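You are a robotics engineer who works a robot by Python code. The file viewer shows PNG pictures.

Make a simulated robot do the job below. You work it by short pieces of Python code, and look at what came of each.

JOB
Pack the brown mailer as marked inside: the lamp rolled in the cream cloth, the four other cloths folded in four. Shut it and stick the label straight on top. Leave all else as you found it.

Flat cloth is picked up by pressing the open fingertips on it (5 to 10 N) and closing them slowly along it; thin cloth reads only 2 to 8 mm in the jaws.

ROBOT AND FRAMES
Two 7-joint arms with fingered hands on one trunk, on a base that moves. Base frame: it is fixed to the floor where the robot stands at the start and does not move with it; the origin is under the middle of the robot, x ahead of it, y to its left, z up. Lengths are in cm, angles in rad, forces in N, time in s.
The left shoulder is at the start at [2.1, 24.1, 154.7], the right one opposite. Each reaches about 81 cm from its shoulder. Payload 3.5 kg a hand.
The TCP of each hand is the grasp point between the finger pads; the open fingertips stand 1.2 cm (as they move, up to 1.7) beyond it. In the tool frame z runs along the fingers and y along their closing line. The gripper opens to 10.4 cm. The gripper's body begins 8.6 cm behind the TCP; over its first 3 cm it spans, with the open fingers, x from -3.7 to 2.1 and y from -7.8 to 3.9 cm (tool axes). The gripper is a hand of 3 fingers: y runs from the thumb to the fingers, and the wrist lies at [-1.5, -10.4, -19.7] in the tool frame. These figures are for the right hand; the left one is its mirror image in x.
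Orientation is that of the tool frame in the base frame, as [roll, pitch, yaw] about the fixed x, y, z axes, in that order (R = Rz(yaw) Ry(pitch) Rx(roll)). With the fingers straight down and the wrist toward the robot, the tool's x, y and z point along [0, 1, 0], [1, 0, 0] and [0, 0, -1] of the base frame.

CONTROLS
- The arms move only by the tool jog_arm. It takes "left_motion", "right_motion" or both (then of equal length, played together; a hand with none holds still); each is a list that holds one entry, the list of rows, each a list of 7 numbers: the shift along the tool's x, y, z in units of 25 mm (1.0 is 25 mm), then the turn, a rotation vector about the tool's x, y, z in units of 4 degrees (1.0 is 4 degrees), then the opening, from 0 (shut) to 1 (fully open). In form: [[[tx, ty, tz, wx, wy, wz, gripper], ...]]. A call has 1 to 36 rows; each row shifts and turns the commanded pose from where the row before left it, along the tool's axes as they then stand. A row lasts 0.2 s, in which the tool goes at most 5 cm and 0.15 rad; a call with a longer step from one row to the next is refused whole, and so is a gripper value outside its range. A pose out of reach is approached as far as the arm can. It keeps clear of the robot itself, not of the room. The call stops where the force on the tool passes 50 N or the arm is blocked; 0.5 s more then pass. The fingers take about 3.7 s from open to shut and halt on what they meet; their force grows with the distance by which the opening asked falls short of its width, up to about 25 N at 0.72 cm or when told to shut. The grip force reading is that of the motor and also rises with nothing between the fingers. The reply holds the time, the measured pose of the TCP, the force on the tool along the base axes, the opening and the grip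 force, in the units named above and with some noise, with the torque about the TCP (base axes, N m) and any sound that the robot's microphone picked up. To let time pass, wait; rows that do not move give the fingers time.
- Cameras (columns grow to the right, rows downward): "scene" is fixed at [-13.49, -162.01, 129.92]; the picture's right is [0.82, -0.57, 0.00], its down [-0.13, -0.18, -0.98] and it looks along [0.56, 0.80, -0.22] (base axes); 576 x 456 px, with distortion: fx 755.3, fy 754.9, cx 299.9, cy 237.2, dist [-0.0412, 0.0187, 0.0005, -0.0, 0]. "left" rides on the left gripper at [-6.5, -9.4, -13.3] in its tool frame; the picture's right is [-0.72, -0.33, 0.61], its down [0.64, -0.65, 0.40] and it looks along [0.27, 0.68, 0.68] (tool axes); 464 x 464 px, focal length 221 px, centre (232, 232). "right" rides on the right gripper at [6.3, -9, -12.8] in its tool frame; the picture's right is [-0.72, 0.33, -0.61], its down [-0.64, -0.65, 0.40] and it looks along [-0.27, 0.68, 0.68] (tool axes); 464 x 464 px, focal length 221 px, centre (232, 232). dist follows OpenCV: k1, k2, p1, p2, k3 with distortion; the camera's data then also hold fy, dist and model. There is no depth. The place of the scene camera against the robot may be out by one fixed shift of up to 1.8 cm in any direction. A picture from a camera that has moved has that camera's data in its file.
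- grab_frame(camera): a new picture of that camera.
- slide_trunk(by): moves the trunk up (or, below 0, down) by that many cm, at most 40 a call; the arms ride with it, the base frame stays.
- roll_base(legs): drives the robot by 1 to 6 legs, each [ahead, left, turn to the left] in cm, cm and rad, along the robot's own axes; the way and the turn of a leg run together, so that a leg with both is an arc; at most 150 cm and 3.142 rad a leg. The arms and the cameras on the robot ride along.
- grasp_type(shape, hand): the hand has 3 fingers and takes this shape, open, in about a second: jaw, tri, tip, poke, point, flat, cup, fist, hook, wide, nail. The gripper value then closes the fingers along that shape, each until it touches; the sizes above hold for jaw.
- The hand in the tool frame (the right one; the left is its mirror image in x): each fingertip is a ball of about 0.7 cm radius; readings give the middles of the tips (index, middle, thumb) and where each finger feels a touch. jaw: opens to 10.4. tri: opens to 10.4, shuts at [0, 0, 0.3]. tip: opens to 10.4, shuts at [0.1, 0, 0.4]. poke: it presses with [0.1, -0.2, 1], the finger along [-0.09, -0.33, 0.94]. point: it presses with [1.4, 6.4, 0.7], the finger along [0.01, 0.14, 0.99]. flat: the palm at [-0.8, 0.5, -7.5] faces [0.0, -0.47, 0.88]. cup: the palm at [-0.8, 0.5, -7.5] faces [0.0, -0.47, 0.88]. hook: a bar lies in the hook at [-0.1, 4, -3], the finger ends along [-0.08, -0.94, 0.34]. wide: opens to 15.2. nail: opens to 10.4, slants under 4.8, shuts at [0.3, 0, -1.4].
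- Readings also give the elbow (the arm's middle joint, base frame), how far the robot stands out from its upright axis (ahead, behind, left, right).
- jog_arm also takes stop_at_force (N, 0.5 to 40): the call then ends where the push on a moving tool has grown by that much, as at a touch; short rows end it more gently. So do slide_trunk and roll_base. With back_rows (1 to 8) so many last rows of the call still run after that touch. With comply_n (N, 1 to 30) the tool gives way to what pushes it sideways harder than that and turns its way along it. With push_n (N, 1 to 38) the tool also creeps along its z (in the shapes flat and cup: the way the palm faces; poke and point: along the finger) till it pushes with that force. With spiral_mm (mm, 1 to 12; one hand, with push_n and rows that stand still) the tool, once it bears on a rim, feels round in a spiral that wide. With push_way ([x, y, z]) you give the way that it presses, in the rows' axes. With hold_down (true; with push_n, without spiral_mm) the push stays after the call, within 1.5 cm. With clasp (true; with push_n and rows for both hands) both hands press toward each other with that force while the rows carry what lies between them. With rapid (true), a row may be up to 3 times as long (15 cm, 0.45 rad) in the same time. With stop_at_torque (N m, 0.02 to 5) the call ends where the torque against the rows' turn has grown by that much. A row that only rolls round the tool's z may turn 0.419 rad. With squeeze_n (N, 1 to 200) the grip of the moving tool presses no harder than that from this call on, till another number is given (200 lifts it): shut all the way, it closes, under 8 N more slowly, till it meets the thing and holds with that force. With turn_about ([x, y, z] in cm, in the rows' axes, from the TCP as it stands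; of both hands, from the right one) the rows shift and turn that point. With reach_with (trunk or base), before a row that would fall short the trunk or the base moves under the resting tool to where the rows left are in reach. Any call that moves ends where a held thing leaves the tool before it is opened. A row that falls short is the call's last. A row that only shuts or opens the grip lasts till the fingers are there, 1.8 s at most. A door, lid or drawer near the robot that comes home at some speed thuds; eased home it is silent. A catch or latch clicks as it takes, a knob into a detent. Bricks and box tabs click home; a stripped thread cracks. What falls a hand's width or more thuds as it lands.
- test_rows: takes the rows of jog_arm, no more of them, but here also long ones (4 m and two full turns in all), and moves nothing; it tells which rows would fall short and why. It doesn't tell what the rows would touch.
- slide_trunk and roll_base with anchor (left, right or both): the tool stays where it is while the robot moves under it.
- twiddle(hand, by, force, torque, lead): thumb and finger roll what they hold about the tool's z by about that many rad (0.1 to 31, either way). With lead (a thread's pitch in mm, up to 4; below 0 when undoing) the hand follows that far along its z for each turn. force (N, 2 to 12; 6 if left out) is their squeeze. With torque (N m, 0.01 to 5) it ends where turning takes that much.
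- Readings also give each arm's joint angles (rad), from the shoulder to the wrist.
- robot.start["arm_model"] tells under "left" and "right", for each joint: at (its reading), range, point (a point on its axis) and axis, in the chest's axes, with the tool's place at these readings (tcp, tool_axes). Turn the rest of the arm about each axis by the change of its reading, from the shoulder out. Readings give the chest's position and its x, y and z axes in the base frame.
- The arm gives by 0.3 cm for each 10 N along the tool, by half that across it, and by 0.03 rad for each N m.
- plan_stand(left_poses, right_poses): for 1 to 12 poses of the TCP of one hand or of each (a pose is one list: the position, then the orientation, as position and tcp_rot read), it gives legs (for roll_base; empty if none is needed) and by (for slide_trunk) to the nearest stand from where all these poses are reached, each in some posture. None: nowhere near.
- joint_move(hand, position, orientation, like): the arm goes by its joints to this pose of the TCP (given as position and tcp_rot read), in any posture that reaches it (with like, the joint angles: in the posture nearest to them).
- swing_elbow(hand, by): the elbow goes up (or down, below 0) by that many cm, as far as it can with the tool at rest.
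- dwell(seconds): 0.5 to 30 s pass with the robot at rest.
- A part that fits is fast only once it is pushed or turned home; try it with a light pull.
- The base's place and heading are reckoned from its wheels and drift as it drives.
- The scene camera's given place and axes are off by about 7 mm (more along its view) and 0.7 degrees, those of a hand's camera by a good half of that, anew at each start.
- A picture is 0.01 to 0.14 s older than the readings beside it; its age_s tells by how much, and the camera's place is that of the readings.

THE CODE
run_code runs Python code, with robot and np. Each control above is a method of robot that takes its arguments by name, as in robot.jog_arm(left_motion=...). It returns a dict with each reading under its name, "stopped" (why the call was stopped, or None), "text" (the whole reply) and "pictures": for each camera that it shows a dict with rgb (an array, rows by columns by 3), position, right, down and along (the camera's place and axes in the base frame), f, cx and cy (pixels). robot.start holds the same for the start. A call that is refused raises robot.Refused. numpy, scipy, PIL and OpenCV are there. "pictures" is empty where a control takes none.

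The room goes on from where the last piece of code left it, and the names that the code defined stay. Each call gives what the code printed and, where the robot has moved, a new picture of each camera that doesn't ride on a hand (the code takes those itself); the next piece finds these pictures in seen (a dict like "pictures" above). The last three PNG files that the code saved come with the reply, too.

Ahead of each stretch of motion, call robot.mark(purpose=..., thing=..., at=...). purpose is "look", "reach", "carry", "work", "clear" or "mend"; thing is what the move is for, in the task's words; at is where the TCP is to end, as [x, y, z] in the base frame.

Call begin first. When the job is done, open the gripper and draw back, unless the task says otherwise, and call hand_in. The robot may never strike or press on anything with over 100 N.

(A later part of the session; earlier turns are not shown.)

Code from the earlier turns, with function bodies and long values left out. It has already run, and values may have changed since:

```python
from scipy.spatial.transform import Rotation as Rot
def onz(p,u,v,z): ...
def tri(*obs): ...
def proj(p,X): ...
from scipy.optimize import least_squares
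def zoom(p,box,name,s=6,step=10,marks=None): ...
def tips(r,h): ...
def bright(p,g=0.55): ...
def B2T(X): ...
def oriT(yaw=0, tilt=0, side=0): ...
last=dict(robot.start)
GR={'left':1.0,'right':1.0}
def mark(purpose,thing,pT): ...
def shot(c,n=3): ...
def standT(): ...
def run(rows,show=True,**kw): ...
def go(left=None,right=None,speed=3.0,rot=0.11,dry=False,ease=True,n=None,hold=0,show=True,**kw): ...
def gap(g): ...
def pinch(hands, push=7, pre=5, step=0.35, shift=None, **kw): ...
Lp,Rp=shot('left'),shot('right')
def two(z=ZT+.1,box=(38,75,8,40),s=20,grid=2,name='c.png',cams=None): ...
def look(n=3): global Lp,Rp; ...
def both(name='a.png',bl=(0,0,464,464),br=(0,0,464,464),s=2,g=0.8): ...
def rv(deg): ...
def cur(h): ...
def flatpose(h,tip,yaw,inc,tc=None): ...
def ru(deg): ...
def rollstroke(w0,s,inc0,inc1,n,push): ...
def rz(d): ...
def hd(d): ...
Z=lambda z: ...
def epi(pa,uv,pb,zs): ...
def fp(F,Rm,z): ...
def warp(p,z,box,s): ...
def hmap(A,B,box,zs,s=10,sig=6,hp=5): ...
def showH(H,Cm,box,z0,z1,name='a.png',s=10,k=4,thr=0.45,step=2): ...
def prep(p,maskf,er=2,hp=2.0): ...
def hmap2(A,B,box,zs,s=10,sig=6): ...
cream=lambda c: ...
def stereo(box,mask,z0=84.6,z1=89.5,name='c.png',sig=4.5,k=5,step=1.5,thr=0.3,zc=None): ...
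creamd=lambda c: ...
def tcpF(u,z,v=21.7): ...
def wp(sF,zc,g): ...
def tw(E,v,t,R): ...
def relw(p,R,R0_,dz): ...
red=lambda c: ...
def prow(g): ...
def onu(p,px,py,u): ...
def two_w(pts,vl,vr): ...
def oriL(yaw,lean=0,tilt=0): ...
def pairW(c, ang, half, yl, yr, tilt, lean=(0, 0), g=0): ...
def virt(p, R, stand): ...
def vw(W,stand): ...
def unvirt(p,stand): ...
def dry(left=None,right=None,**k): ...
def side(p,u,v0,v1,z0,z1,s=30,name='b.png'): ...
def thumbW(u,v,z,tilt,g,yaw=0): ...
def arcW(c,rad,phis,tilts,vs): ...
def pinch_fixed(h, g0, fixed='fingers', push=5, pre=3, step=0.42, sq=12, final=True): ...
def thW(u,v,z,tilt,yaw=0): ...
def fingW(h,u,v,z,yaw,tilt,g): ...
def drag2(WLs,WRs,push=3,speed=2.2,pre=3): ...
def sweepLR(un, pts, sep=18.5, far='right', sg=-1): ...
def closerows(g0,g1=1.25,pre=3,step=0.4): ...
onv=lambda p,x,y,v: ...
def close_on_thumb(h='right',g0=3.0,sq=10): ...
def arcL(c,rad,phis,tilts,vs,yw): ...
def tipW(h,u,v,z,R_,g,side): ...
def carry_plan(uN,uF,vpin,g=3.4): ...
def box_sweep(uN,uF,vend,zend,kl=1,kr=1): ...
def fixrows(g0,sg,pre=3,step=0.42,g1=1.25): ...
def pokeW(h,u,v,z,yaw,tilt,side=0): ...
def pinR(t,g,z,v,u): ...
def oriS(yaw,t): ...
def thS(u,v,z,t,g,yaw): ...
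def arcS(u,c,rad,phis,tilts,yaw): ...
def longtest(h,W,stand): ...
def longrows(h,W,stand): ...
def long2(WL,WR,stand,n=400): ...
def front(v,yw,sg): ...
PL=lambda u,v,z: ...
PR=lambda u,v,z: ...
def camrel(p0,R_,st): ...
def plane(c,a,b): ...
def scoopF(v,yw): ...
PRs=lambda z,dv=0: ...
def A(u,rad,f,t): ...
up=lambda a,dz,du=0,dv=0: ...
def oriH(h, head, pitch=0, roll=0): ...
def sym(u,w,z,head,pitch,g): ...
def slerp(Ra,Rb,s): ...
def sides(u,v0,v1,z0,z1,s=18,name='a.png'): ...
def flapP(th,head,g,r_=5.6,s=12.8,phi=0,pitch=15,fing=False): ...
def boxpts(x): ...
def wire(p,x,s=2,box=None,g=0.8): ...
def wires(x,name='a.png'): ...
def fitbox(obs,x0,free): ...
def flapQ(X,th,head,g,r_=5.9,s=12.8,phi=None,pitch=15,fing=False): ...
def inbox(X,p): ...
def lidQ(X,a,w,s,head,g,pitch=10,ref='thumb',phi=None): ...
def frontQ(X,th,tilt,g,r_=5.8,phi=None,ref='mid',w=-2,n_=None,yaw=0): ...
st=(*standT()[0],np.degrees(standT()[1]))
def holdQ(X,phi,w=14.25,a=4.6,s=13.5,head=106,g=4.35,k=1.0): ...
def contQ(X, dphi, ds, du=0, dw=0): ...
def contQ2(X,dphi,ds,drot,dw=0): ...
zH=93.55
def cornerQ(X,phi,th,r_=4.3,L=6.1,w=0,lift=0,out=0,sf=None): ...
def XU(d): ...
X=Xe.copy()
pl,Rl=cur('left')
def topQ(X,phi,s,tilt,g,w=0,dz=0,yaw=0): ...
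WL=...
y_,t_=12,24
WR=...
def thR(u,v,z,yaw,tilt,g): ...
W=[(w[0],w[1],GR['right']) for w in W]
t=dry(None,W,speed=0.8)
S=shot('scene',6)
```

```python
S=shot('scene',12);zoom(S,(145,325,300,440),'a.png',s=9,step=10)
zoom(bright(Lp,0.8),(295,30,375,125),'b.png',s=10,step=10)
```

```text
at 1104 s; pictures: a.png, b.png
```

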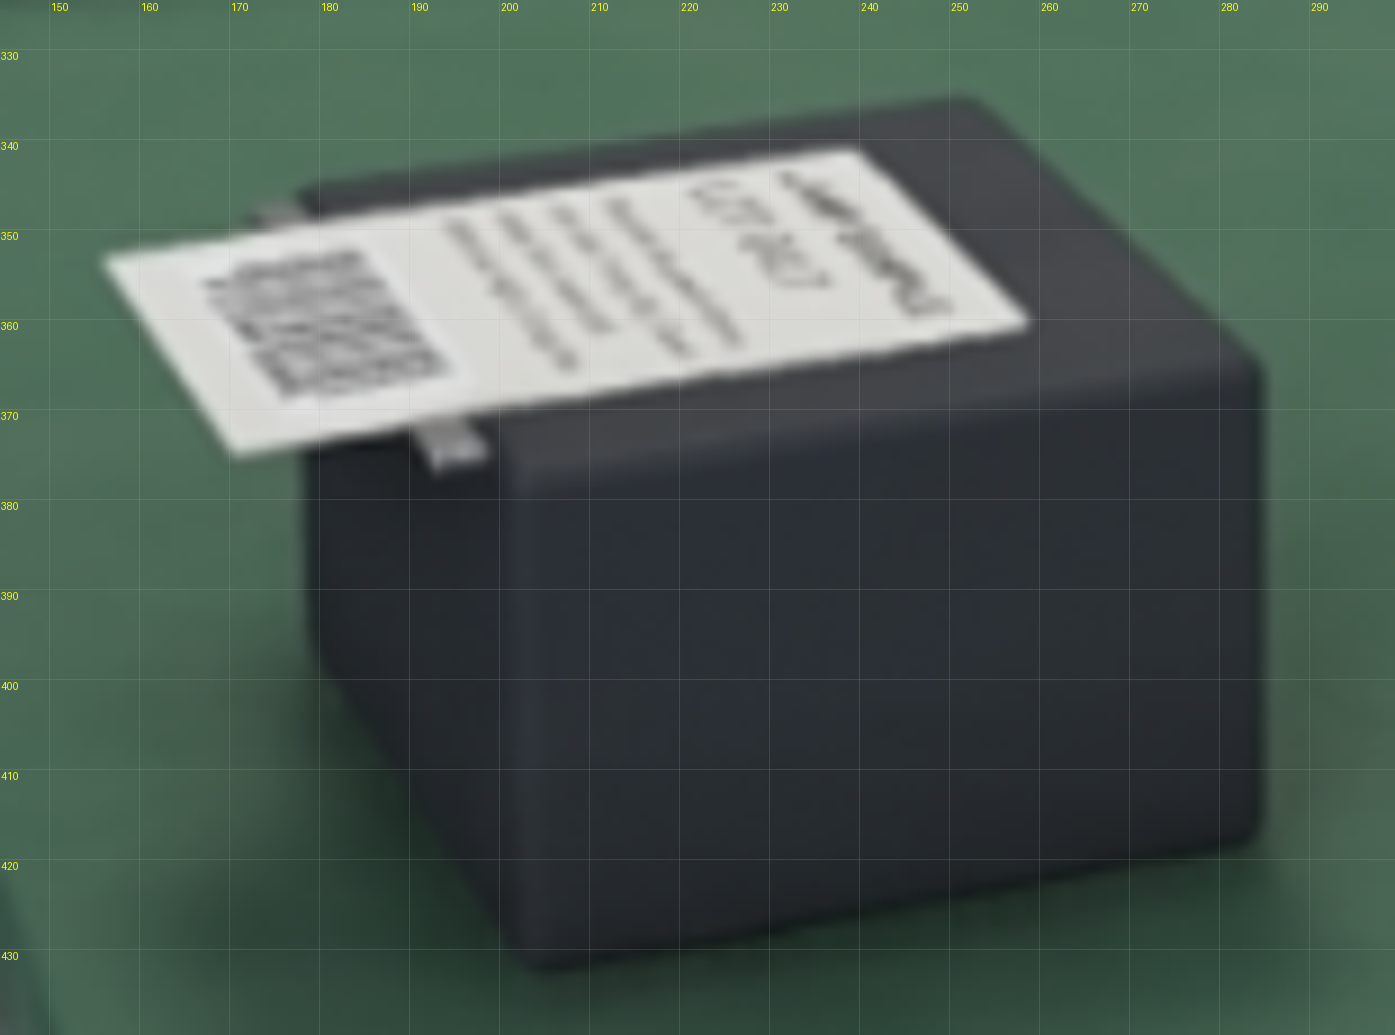

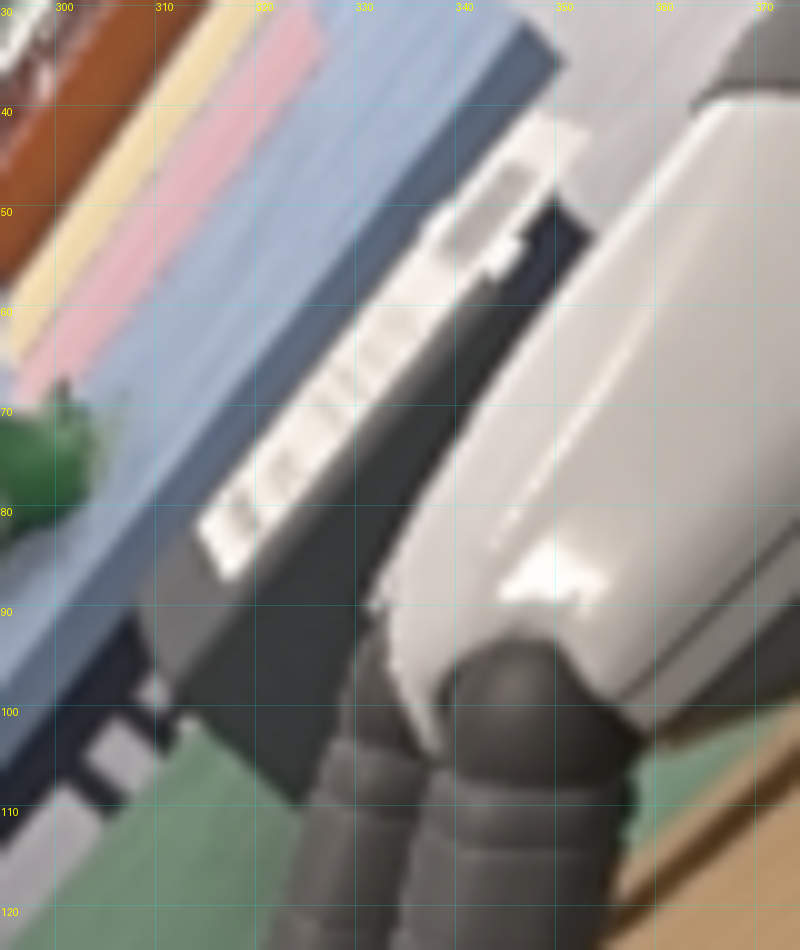

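```python
obs=[(Lp,'wbL',263,334),(Lp,'wbR',283,185),(Lp,'wfR',382.5,96.5),(Lp,'bbL',312,356),(Rp,'wfL',59,131),(Rp,'bfL',4,217),(Rp,'wfR',358,420),(Rp,'wbL',177,166)]
X=fitbox(obs,[68,-18,-2,91,89,89,89],[0,1,2]);P=boxpts(X)
so=[('wfL',123.5,237.5),('wbL',218,232.3),('wbR',247.7,265.5),('wfR',133,272.5),('bfR',135,318.5),('bbR',248,309)]
def shiftS(S,d): Q=dict(S);Q['position']=np.array(S['position'])+d;return Q
s_=least_squares(lambda d:np.concatenate([proj(shiftS(S,d),P[k][None])[0]-[a,b] for k,a,b in so]+[0.3*d]),np.zeros(3));print(s_.x,s_.fun.round(1))
S2=shiftS(S,s_.x)
for n,a,b in(('nL',(156,353.5),(353.5,42.7)),('nR',(170.5,375.3),(348.3,40.8)),('fL',(239.5,341.2),(317,87.5)),('fR',(259,360.5),(314,81.7))):
    print(n,tri((S2,*a),(Lp,*b)),onz(S2,*a,92.2).round(2))
print('base',onz(S2,203,432.5,85),onz(S2,285,418.5,85),onz(S2,178.5,398,85),'top',onz(S2,201,377,92.1),onz(S2,285,365,92.1),onz(S2,252,335,92.1),onz(S2,177,345.5,92.1),'bar',onz(S2,192.5,375,92.1))
```

```text
[ 68.41 -18.6   -3.49  91.    89.    89.    89.  ] res [4.1 0.8 3.  1.2 4.  3.  2.6 0.7 1.  2.  0.6 1.  4.3 1.1 2.5 2.7]
[ 1.257 -1.323  0.172] [-0.6 -0.6 -0.  -0.4 -0.2 -0.   0.5  0.3  0.4  0.  -0.2  0.5  0.4 -0.4  0.1]
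nL (array([ 45.09, -68.57,  92.23]), [0.09, 0.09]) [ 45.2  -68.44  92.2 ]
nR (array([ 45.56, -75.75,  91.97]), [0.2, 0.2]) [ 45.68 -76.19  92.2 ]
fL (array([ 56.43, -68.03,  92.32]), [0.19, 0.19]) [ 56.75 -67.44  92.2 ]
fR (array([ 56.9 , -75.61,  92.35]), [0.18, 0.18]) [ 57.24 -75.    92.2 ]
base [ 49.108 -78.101  85.   ] [ 59.855 -77.706  85.   ] [ 48.181 -67.27   85.   ] top [ 49.122 -77.629  92.1  ] [ 59.979 -77.248  92.1  ] [ 59.134 -65.347  92.1  ] [ 48.399 -66.136  92.1  ] bar [ 48.276 -76.701  92.1  ]
at 1104 s; pictures: none, as the robot has not moved
```

```python
pr,Rr=cur('right')
W1=[(pr+[-2.2,-1.5,2.2],Rr,gap(6)),([45,-32,100],oriT(8,38),gap(4.5)),([41,-55,100],oriT(4,46),gap(3.2)),([39.5,-70,97.5],oriT(4,54),gap(3))]
W2=[([42.3,-72.5,92.3],oriT(4,68),gap(3)),([46.4,-72.2,92.3],oriT(4,68),gap(3))]
W3=[([43,-72.4,97],oriT(4,60),0),([46,-50,103],oriT(0,55),0),([53,-18.3,102],oriT(-3.5,50),0),([53,-18.3,95.5],oriT(-3.5,45),0),([50,-18.3,95.8],oriT(-3.5,42),0)]
print(dry(None,W1,speed=3.5));print(longtest('right',W1+W2,st));print(longtest('right',W1+W2+W3,st))
```

```text
right hand would fall short: row 7, 8, 9, 10 (row 7: joint 4 at its end (1 is at the shoulder); short by 2.0 cm and 0.017 rad; another posture of the arm reaches the last pose; with reach_with the robot looks for a place from which the rows are in reach)
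right 
right hand would fall short: row 3 (row 3: joint 4 at its end (1 is at the shoulder); short by 22.9 cm and 0.157 rad; another posture of the arm reaches the last pose; with reach_with the robot looks for a place from which the rows are in reach)
right 
right hand would fall short: row 3 (row 3: joint 4 at its end (1 is at the shoulder); short by 22.9 cm and 0.157 rad; another posture of the arm reaches the last pose; with reach_with the robot looks for a place from which the rows are in reach)
right
at 1104 s; pictures: scene
```

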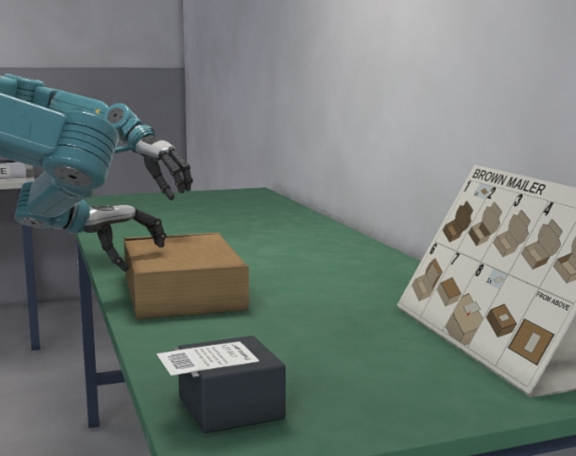

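```python
for (u1,z1,t1),(u2,z2,t2),(u3,z3,t3) in (((49,98,42),(47,96.5,56),(40.5,96.5,60)),((52,99,40),(50,98,52),(41,97,58)),((48,97,45),(45,94,62),(40,95,64))):
    W1=[(pr+[-1.8,-1.5,2.0],Rr,gap(6)),([u1,-32,z1],oriT(6,t1),gap(4.5)),([u2,-52,z2],oriT(2,t2),gap(3.2)),([u3,-69,z3],oriT(2,t3),gap(3))]
    print(dry(None,W1,speed=3.5)[:170]);print('  ',dry(None,W1+W2,speed=4.5,rot=0.14)[:170]);print('  ',longtest('right',W1+W2+W3,st)[:170])
```

```text
OK
   right hand would fall short: row 15, 16 (row 15: joint 7 at its end (1 is at the shoulder); short by 1.3 cm and 0.017 rad; another posture of the arm reaches the last pos
   OK
OK
   right hand would fall short: row 15, 16 (row 15: joint 7 at its end (1 is at the shoulder); short by 1.2 cm and 0.017 rad; another posture of the arm reaches the last pos
   OK
right hand would fall short: row 18 (row 18: joint 7 at its end (1 is at the shoulder); short by 0.5 cm and 0.0 rad; another posture of the arm reaches the last pose; wit
   right hand would fall short: row 14, 15 (row 14: joint 7 at its end (1 is at the shoulder); short by 0.7 cm and 0.0 rad; another posture of the arm reaches the last pose;
   OK
at 1104 s; pictures: scene
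```

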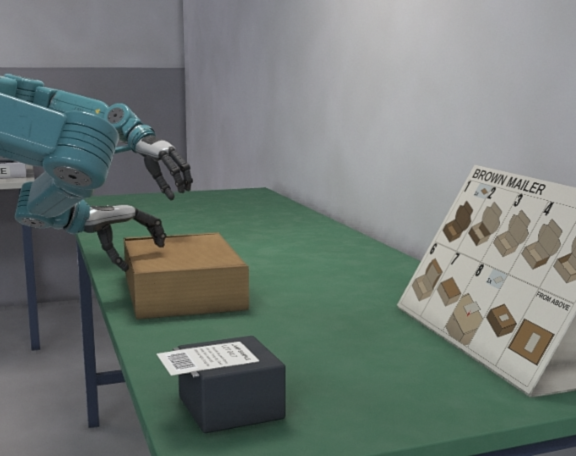

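```python
def stepwise(W,speed=3.5,rot=0.11): return dry(None,W,speed=speed,rot=rot)[:150]
for yw_,tl in ((4,60),(-8,68),(-8,62),(-18,68),(15,68)):
    W1=[(pr+[-1.8,-1.5,2.0],Rr,gap(6)),([49,-32,98],oriT(6,42),gap(4.5)),([47,-52,97],oriT(0.5*yw_,52),gap(3.2)),([40.5,-69,97],oriT(yw_,56),gap(3))]
    W2=[([42.3,-72,92.3],oriT(yw_,tl),gap(3)),([46.4,-72.2,92.3],oriT(yw_,tl),gap(3))]
    W3=[([44,-72.4,96],oriT(yw_,tl-4),gap(3)),([48,-50,101],oriT(yw_-4,55),gap(3))]
    print(yw_,tl,stepwise(W1+W2),'|',stepwise(W1+W2+W3,4.6,0.14))
```

```text
4 60 right hand would fall short: row 17, 18, 19 (row 17: joint 7 at its end (1 is at the shoulder); short by 0.9 cm and 0.0 rad; another posture of the ar | right hand would fall short: row 18, 19, 20 (row 18: joint 7 at its end (1 is at the shoulder); short by 0.8 cm and 0.0 rad; another posture of the ar
-8 68 OK | OK
-8 62 OK | OK
-18 68 OK | OK
15 68 right hand would fall short: row 15, 16, 17, 18, 19, 21 (row 15: joint 7 at its end (1 is at the shoulder); short by 1.3 cm and 0.017 rad; another pos | right hand would fall short: row 17, 18, 19, 20, 21 (row 17: joint 7 at its end (1 is at the shoulder); short by 3.1 cm and 0.035 rad; another posture
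at 1104 s; pictures: scene
```

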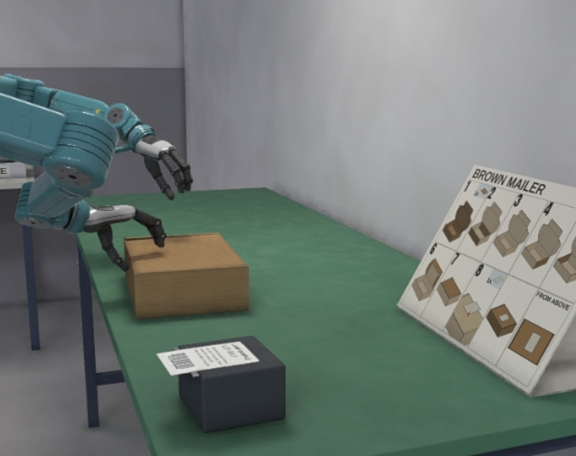

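```python
def Rzd(a): return Rot.from_euler('z',a,degrees=True).as_matrix()
def Ryd(a): return Rot.from_euler('y',a,degrees=True).as_matrix()
for yw_,tl in ((-2,66),(-5,66),(-8,66)):
    W1=[(pr+[-1.8,-1.5,2.0],Rr,gap(6)),([49,-32,98],oriT(6,42),gap(4.5)),([47,-52,97],oriT(0.5*yw_,52),gap(3.2)),([40.5,-69,97],oriT(yw_,56),gap(3))]
    W2=[([42.3,-72,92.3],oriT(yw_,tl),gap(3)),([46.4,-72.2,92.3],oriT(yw_,tl),gap(3))]
    Rrel=Rzd(-4)@oriT(yw_,tl)
    W3=[([44,-72.4,96],oriT(yw_,tl-4),gap(3)),([48,-50,101],oriT(yw_-4,55),gap(3)),([54,-18.3,101],Rzd(-3.5)@Ryd(20)@Rrel,0),([54,-18.3,96],Rzd(-3.5)@Ryd(20)@Rrel,0),([49,-18.3,96],Rzd(-3.5)@Ryd(24)@Rrel,0)]
    print(yw_,tl,stepwise(W1+W2),'|',longtest('right',W1+W2+W3,st)[:250])
```

```text
-2 66 right hand would fall short: row 18, 19 (row 18: joint 7 at its end (1 is at the shoulder); short by 0.4 cm and 0.017 rad; another posture of the arm  | OK
-5 66 right hand would fall short: row 19 (row 19: joint 7 at its end (1 is at the shoulder); short by 1.4 cm and 0.035 rad; another posture of the arm reac | OK
-8 66 OK | OK
at 1104 s; pictures: scene
```

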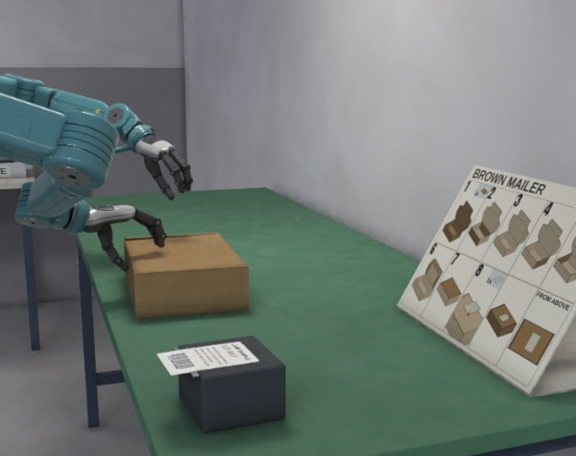

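```python
yw_=-10;tl=66
W1=[(pr+[-1.8,-1.5,2.0],Rr,gap(6)),([49,-32,98.2],oriT(6,42),gap(4.5)),([47,-52,97.3],oriT(0.5*yw_,52),gap(3.2)),([41,-69.5,97],oriT(yw_,54),gap(3))]
t=dry(None,W1,speed=3.5);print(t)
mark('reach','label',[46.5,-72.2,92.3])
if t=='OK': r=go(right=W1,speed=3.5)
look(8);Ra=Rp
both('b.png',s=2);print(Rp['position'],last['right_joint angles'])
```

```text
OK
t 1108.3 stopped: None
  left [ 60.02  -3.03 103.02] z [ 0.36 -0.28 -0.89] y [ 0.32 -0.86  0.4 ] F [-0.3  0.2  0. ] gap 3.94 gf 0.1 elb [ 30.  29. 122.]
  right [ 41.01 -69.56  96.99] z [ 0.8  -0.14 -0.59] y [ 0.58 -0.1   0.81] F [0.3 1.3 0. ] gap 3.03 gf 0.2 elb [  8. -72. 125.]
  > right joints allow a turn about the tool's z of: [0.698, -4.363]
[ 25.499 -60.611  97.134] [1.033, 1.676, -2.131, 1.934, -1.353, -1.253, 2.787]
at 1108 s; pictures: scene, b.png
```

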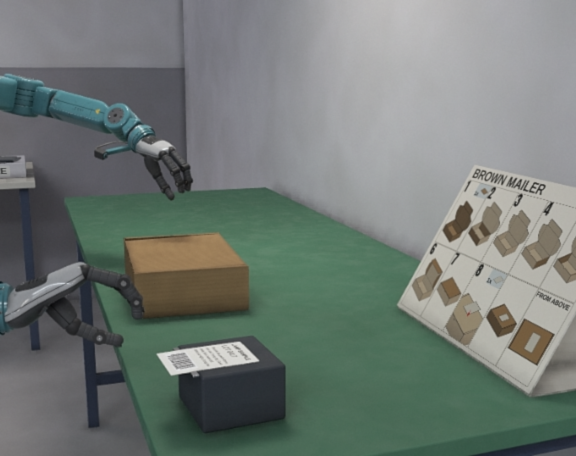

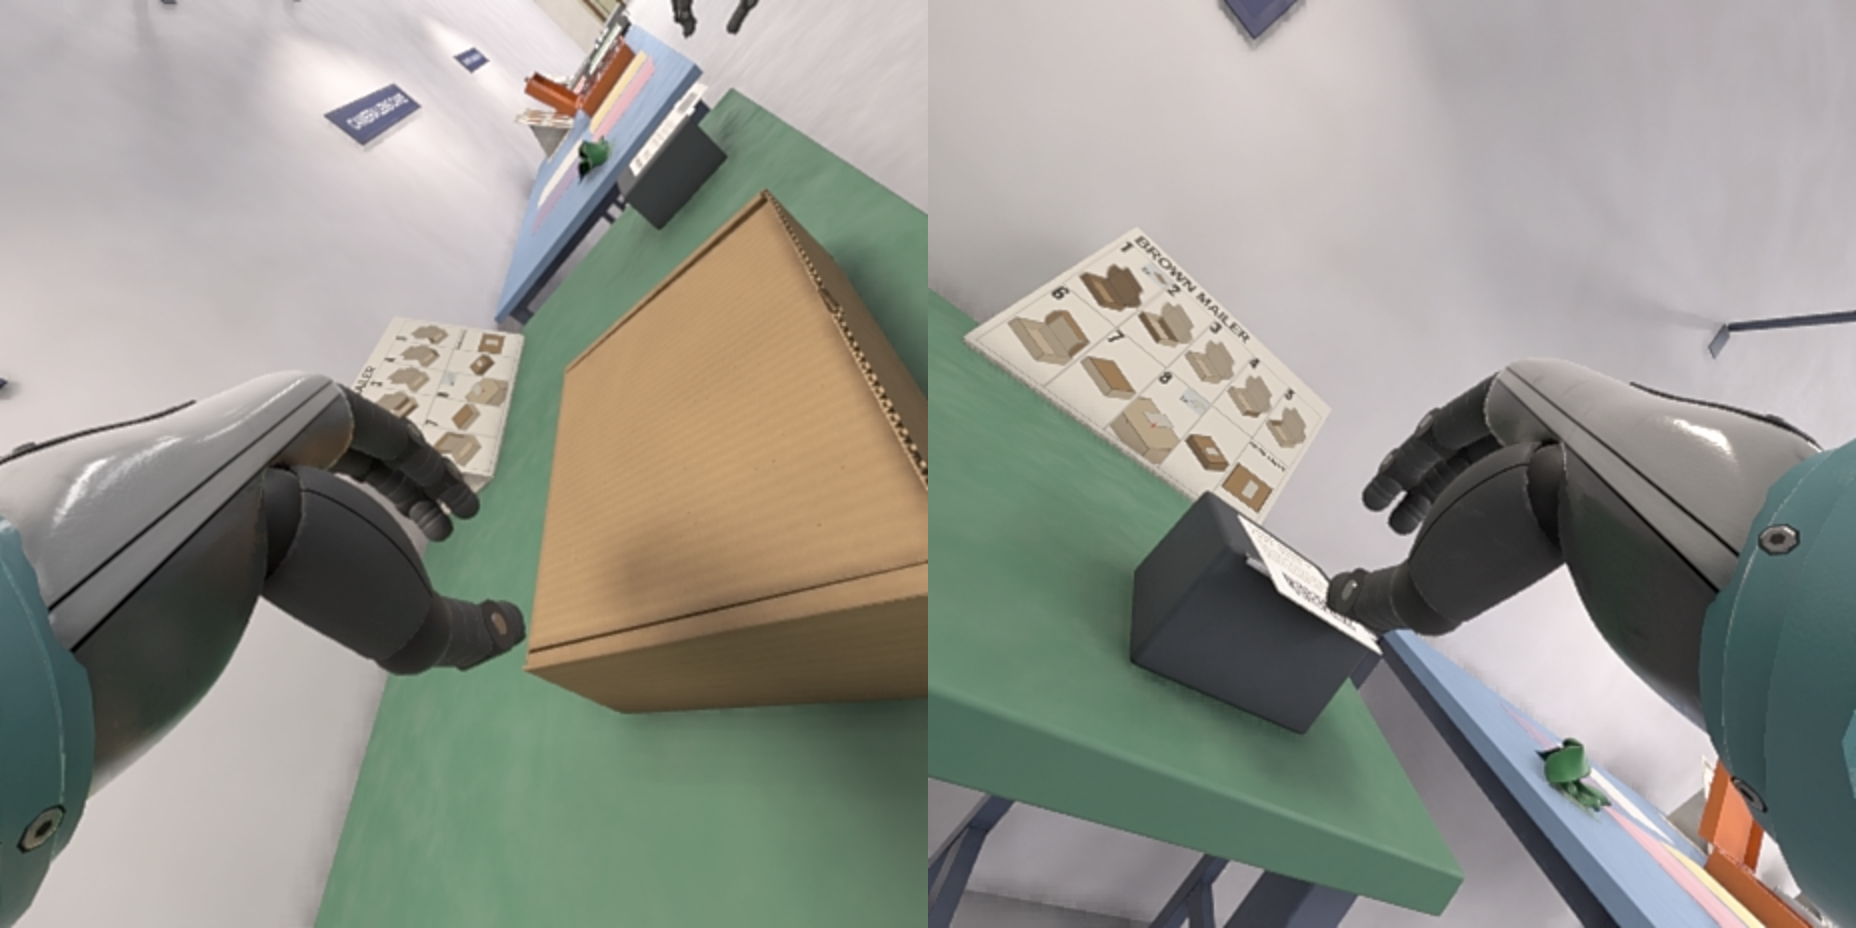

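```python
zoom(bright(Rp,0.8),(130,235,250,345),'a.png',s=9,step=10)
S=shot('scene',8);S2=shiftS(S,s_.x)
T_=np.array([B2T(t) for t in tips(last,'right')]);print(T_.round(2))
zoom(S2,(80,260,200,390),'b.png',s=7,step=10,marks=proj(S2,T_))
for n,a,b,c in(('nL',(156,353.5),(353.5,42.7),(174,295.5)),('nR',(170.5,375.3),(348.3,40.8),(227.5,327)),('fL',(239.5,341.2),(317,87.5),(155,257.5))):
    print(n,tri((S2,*a),(Lp,*b),(Rp,*c)),tri((S2,*a),(Rp,*c)))
print(onz(Rp,101,330,85),onz(Rp,187.5,366.5,85))
```

```text
[[ 42.77 -69.16  98.63]
 [ 42.28 -70.95  98.66]
 [ 39.81 -69.41  94.91]]
nL (array([ 45.03, -69.31,  92.36]), [0.18, 0.3, 0.18]) (array([ 45.04, -69.42,  92.53]), [0.05, 0.05])
nR (array([ 45.45, -76.76,  92.27]), [0.21, 0.56, 0.42]) (array([ 45.55, -77.06,  92.6 ]), [0.03, 0.03])
fL (array([ 56.39, -68.62,  92.45]), [0.19, 0.36, 0.21]) (array([ 56.39, -68.74,  92.66]), [0.04, 0.04])
[ 48.994 -67.446  85.   ] [ 49.906 -79.288  85.   ]
at 1108 s; pictures: a.png, b.png
```

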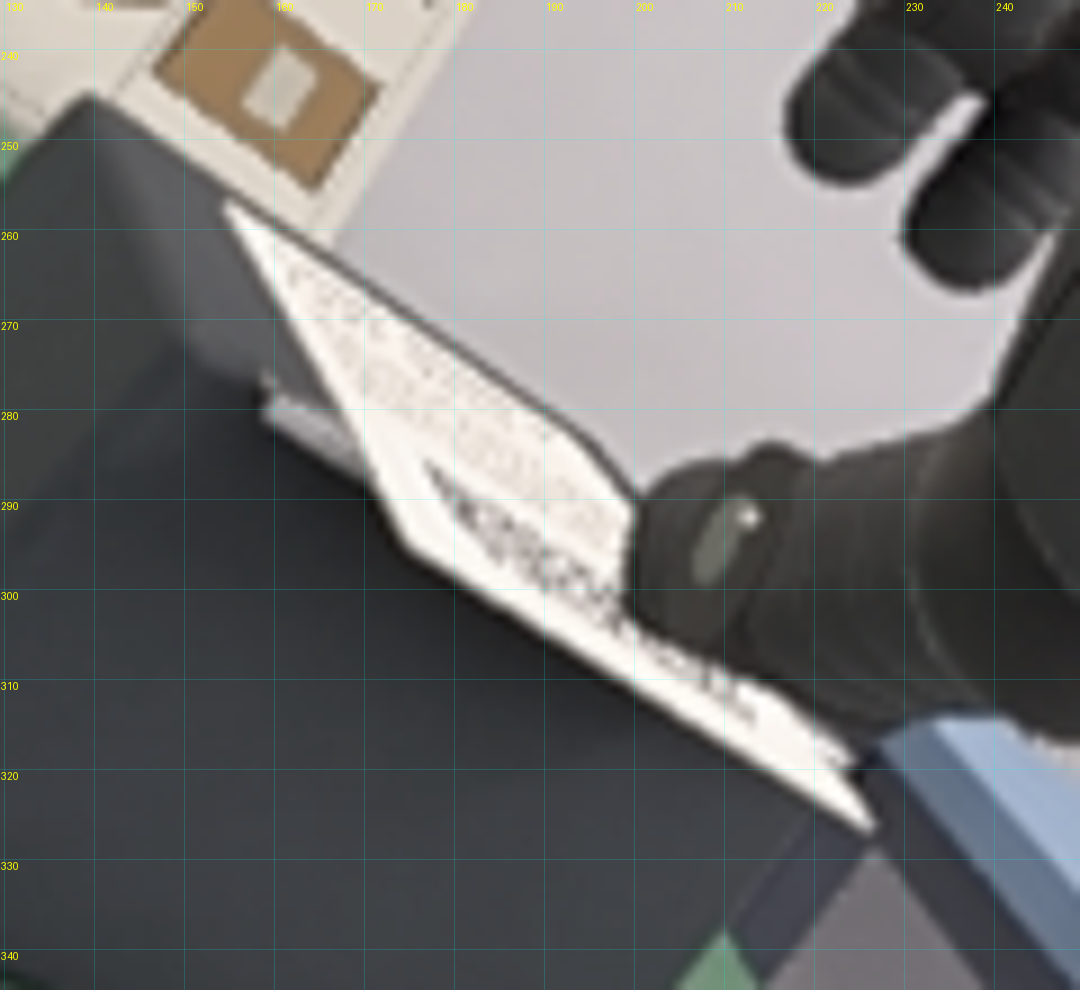

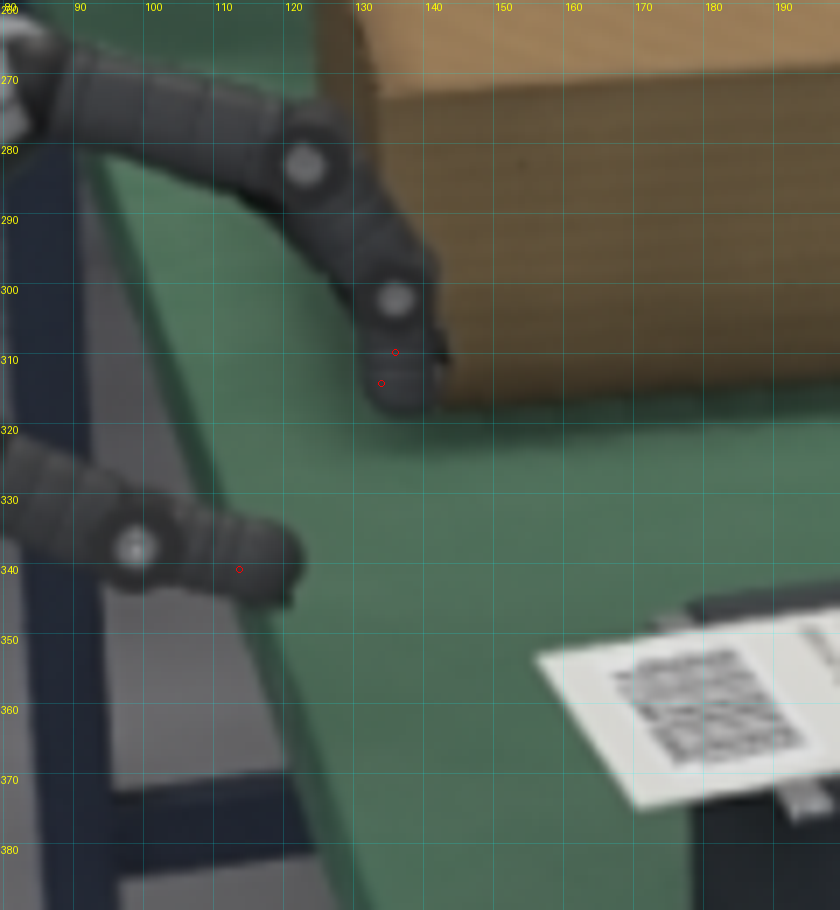

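```python
d_=least_squares(lambda d:np.concatenate([(proj(shiftS(S2,d),T_[1:])-[[136.8,313.3],[117.3,339.7]]).ravel(),1.0*d]),np.zeros(3));print(d_.x,d_.fun.round(2))
S3=shiftS(S2,d_.x)
LC={}
for n,a,c in(('nL',(156,353.5),(174,295.5)),('nR',(170.5,375.3),(227.5,327)),('fL',(239.5,341.2),(154.5,257))):
    LC[n]=tri((S3,*a),(Rp,*c));print(n,LC[n])
zl=92.42
LB={n:onz(S3,*a,zl) for n,a in(('nL',(156,353.5)),('nR',(170.5,375.3)),('fL',(239.5,341.2)),('fR',(259,360.5)))};print(LB)
print('bar',tri((S3,172,349),(Rp,158.5,280.5)))
nc=(LB['nL']+LB['nR'])/2;fc=(LB['fL']+LB['fR'])/2;print(nc,fc,np.linalg.norm(fc-nc),np.degrees(np.arctan2(*(fc-nc)[1::-1])))
```

```text
[-0.399 -0.079 -0.064] [ 0.36 -0.05 -0.41  0.06 -0.4  -0.08 -0.06]
nL (array([ 44.7 , -69.32,  92.5 ]), [0.06, 0.06])
nR (array([ 45.24, -76.88,  92.55]), [0.15, 0.15])
fL (array([ 56.06, -68.59,  92.62]), [0.07, 0.07])
{'nL': array([ 44.691, -69.251,  92.42 ]), 'nR': array([ 45.169, -76.936,  92.42 ]), 'fL': array([ 56.145, -68.262,  92.42 ]), 'fR': array([ 56.634, -75.759,  92.42 ])}
bar (array([ 47.  , -68.05,  92.37]), [0.04, 0.04])
[ 44.93  -73.094  92.42 ] [ 56.39 -72.01  92.42] 11.510660282004986 5.401307854416781
at 1108 s; pictures: none, as the robot has not moved
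```

```python
RG=oriT(yw_,tl);PG=np.array([46.25,-73.0,92.55])-RG@[0,0,0.33]
W2=[([41.3,-72.2,93.6],oriT(yw_,63),gap(3)),([42.8,-72.6,92.75],RG,gap(3)),(PG,RG,gap(3))]
t=dry(None,W2,speed=1.5);print(t,PG)
mark('reach','label',PG)
if t=='OK': r=go(right=W2,speed=1.5)
look(6);zoom(bright(Rp,0.8),(130,190,290,350),'a.png',s=6,step=10)
S=shot('scene',6);S3=shiftS(S,s_.x+d_.x);T_=np.array([B2T(t) for t in tips(last,'right')]);print(T_.round(2))
zoom(S3,(110,300,290,420),'b.png',s=6,step=10,marks=proj(S3,T_))
```

```text
OK [ 45.953 -72.948  92.684]
t 1110.6 stopped: None
  left [ 60.01  -3.02 103.02] z [ 0.36 -0.28 -0.89] y [ 0.32 -0.86  0.4 ] F [0.4 0.7 0. ] gap 3.94 gf 0.1 elb [ 30.  29. 122.]
  right [ 45.98 -72.9   92.73] z [ 0.9  -0.16 -0.41] y [ 0.4  -0.07  0.91] F [-0.   0.8 -0.2] gap 3.03 gf 0.0 elb [ 16. -70. 118.]
  > right joints allow a turn about the tool's z of: [0.0, -1.92]
[[ 47.38 -72.44  94.68]
 [ 46.88 -74.23  94.67]
 [ 45.23 -72.82  90.45]]
at 1111 s; pictures: scene, a.png, b.png
```

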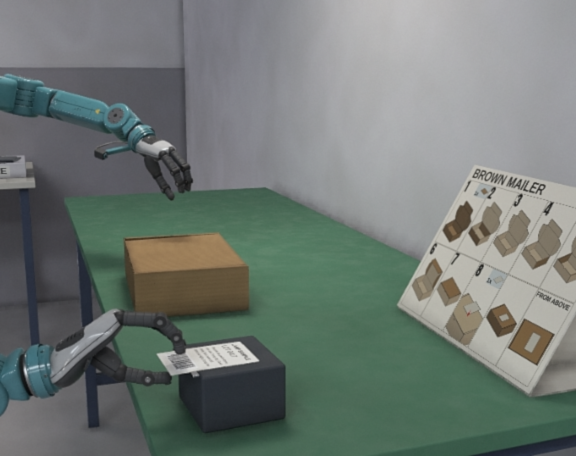

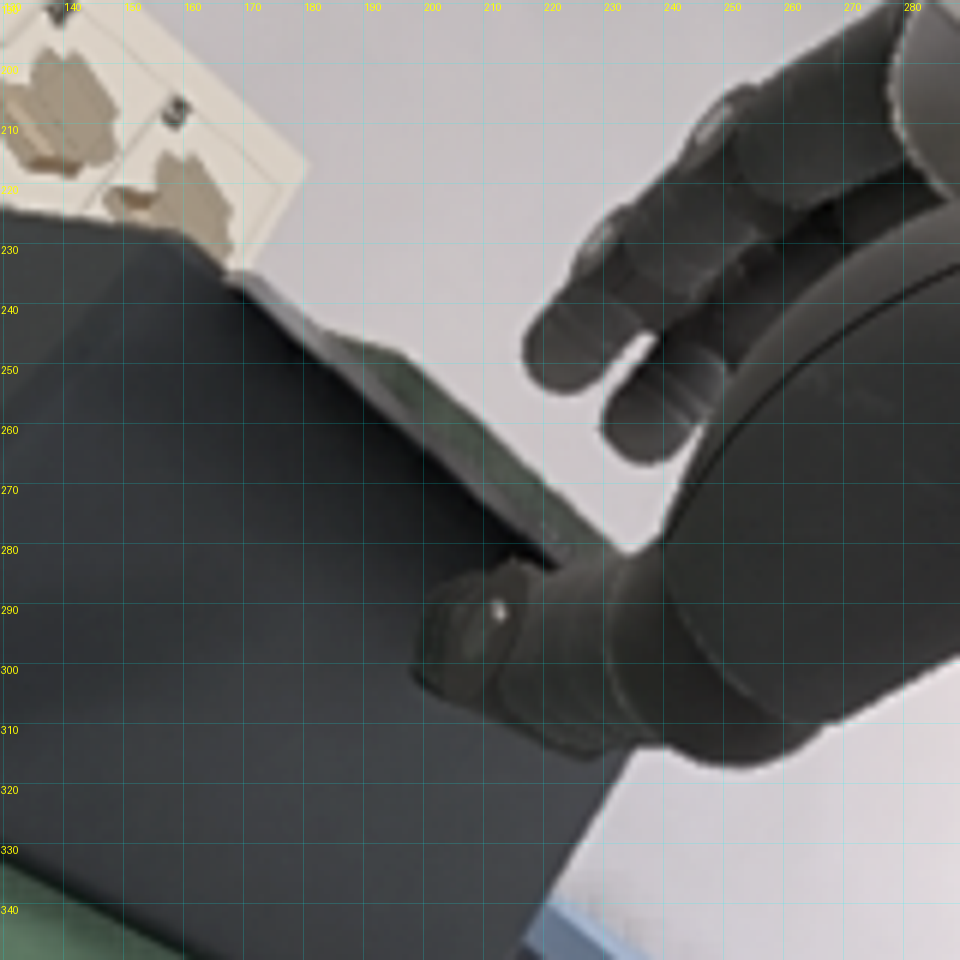

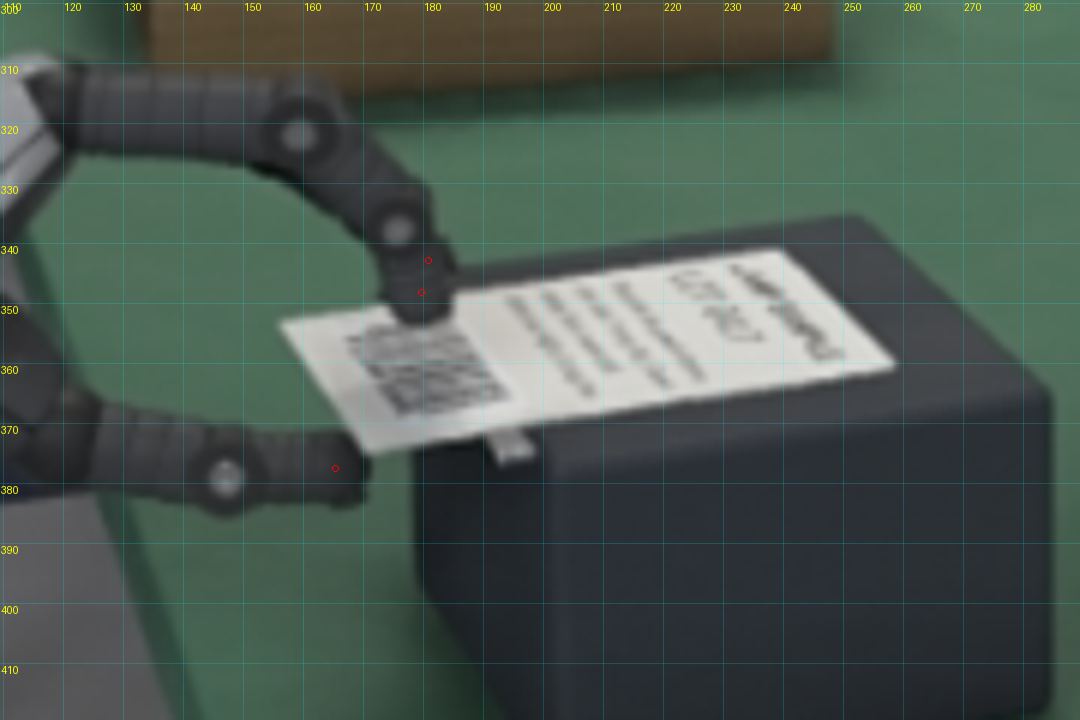

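```python
mark('work','label',PG)
r=run({'right':[prow(x) for x in (2.5,2.0,1.6,1.25,0.6,0,0)]},squeeze_n=10)
S=shot('scene',4);zoom(S,(110,300,290,420),'a.png',s=6,step=10)
p0=cur('right')[0]
W=[(p0+[-0.5,0,0.9],RG,0),(p0+[-1.3,0,2.6],RG,0)]
mark('carry','label',W[-1][0])
r=go(right=W,speed=0.7,stop_at_force=8)
look(6);zoom(bright(Rp,0.8),(100,170,290,350),'c.png',s=5,step=10)
S=shot('scene',6);zoom(S,(110,290,290,420),'b.png',s=6,step=10)
```

```text
t 1114.3 stopped: None
  left [ 60.02  -3.02 103.01] z [ 0.36 -0.28 -0.89] y [ 0.32 -0.86  0.4 ] F [ 0.3 -0.1  0.3] gap 3.94 gf 0.0 elb [ 30.  29. 122.]
  right [ 46.02 -72.94  92.79] z [ 0.9  -0.16 -0.41] y [ 0.4  -0.07  0.91] F [0.9 0.5 1.5] gap 0.22 gf 10.4 elb [ 16. -70. 118.]
  > left_mean force: [0.19, 0.38, 0.15]
  > right_mean force: [0.25, 0.73, 0.15]
  > right_touch: [[0.53, 0.16, 0.51], [-1.09, 0.21, 0.43], [0.11, -0.05, -0.02]]
  > right joints allow a turn about the tool's z of: [0.0, -1.92]
t 1116.3 stopped: None
  left [ 60.03  -3.03 103.01] z [ 0.36 -0.28 -0.89] y [ 0.32 -0.86  0.4 ] F [-0.5  0.1  0.5] gap 3.94 gf 0.0 elb [ 30.  29. 122.]
  right [ 44.71 -72.92  95.34] z [ 0.9  -0.16 -0.41] y [ 0.4  -0.07  0.91] F [ 0.1  0.9 -0.1] gap 0.22 gf 9.3 elb [ 14. -71. 120.]
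  > right_touch: [[0.56, 0.14, 0.27], [-1.17, 0.08, 0.33], [0.14, -0.03, 0.24]]
  > right joints allow a turn about the tool's z of: [0.0, -1.92]
at 1116 s; pictures: scene, a.png, c.png, b.png
```

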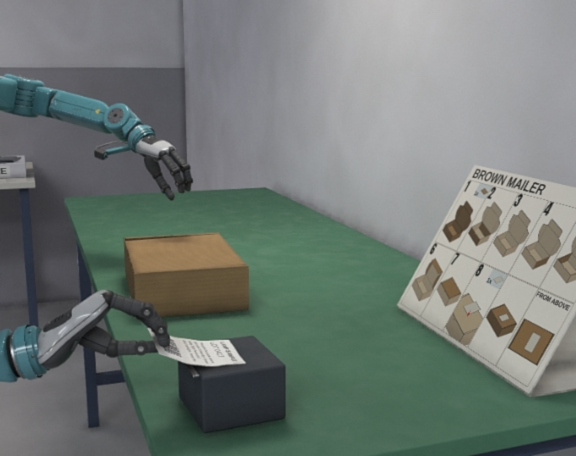

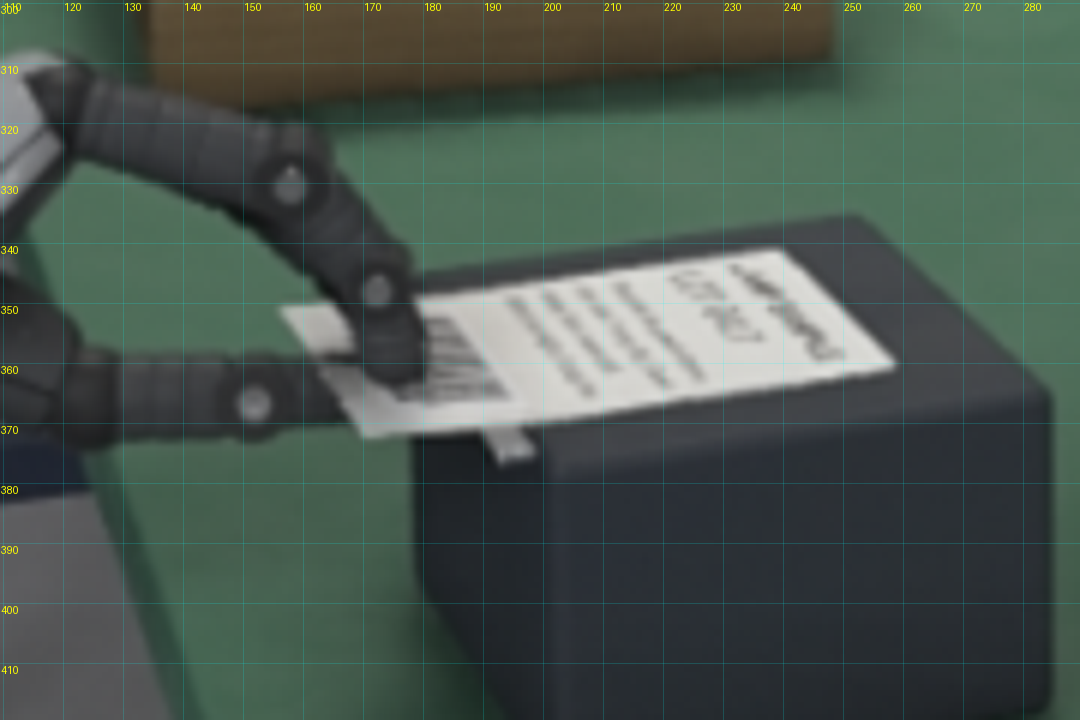

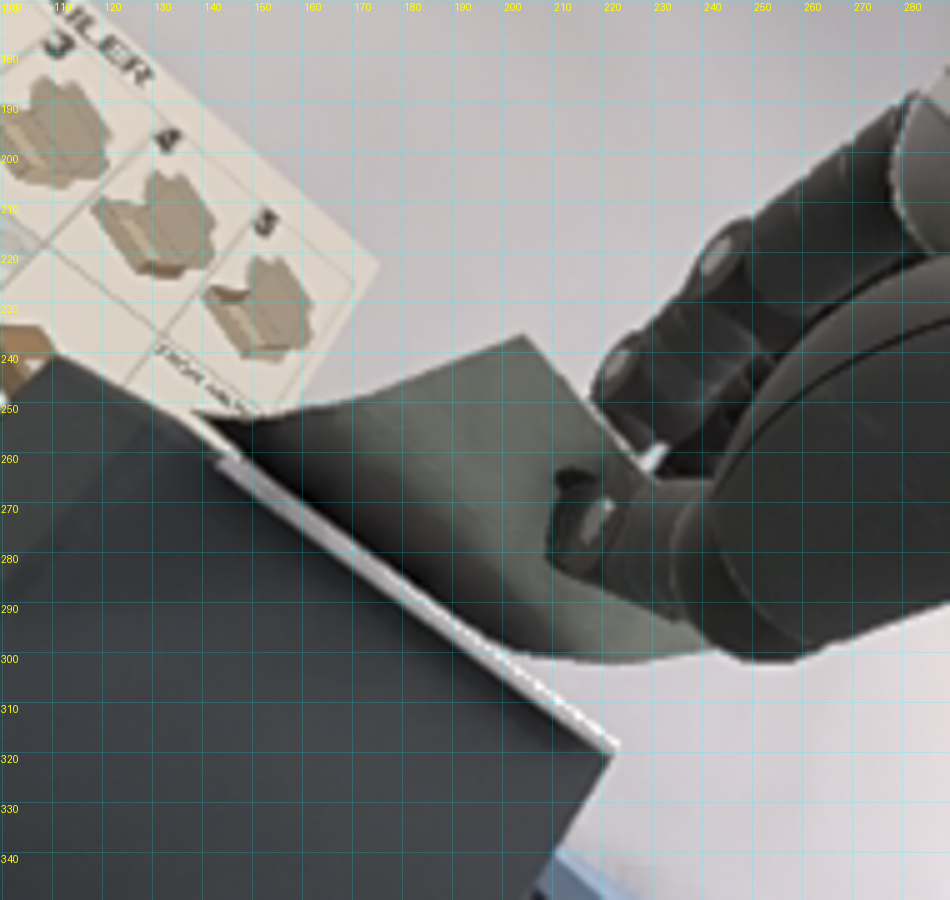

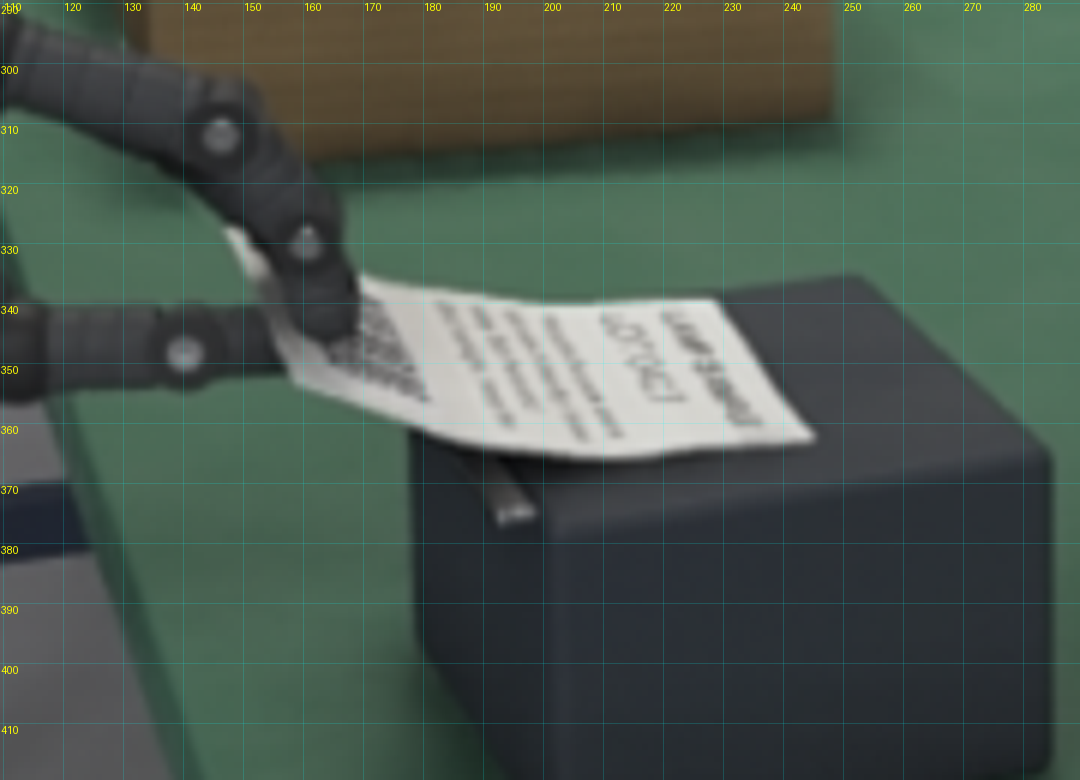

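```python
RC=oriT(-17.5,66)
W=[([44.7,-72.3,99.5],RG,0),([48,-62,103],oriT(-12,66),0),([53,-42,103],oriT(-15,66),0),([53,-18.4,102.6],RC,0)]
t=dry(None,W,speed=3.0);print(t)
mark('carry','label',W[-1][0])
if t=='OK': r=go(right=W,speed=3.0)
look(6);both('a.png',s=2)
S=shot('scene',6);zoom(S,(90,160,270,320),'b.png',s=6,step=10);print(last['right_joint angles'])
```

```text
OK
t 1121.1 stopped: None
  left [ 60.01  -3.02 103.  ] z [ 0.36 -0.28 -0.89] y [ 0.32 -0.86  0.4 ] F [-0.4  0.8 -0.6] gap 3.94 gf 0.1 elb [ 30.  29. 122.]
  right [ 52.72 -18.36 102.62] z [ 0.87 -0.27 -0.41] y [ 0.39 -0.12  0.91] F [-0.4  0.9  0.1] gap 0.23 gf 10.1 elb [ 27. -41. 101.]
  > right_touch: [[0.58, 0.17, 0.3], [-1.13, 0.19, 0.31], [0.07, -0.01, 0.25]]
  > right joints allow a turn about the tool's z of: [0.524, -4.363]
[0.656, 0.065, -1.44, 1.658, -1.241, -1.737, 1.438]
at 1121 s; pictures: scene, a.png, b.png
```

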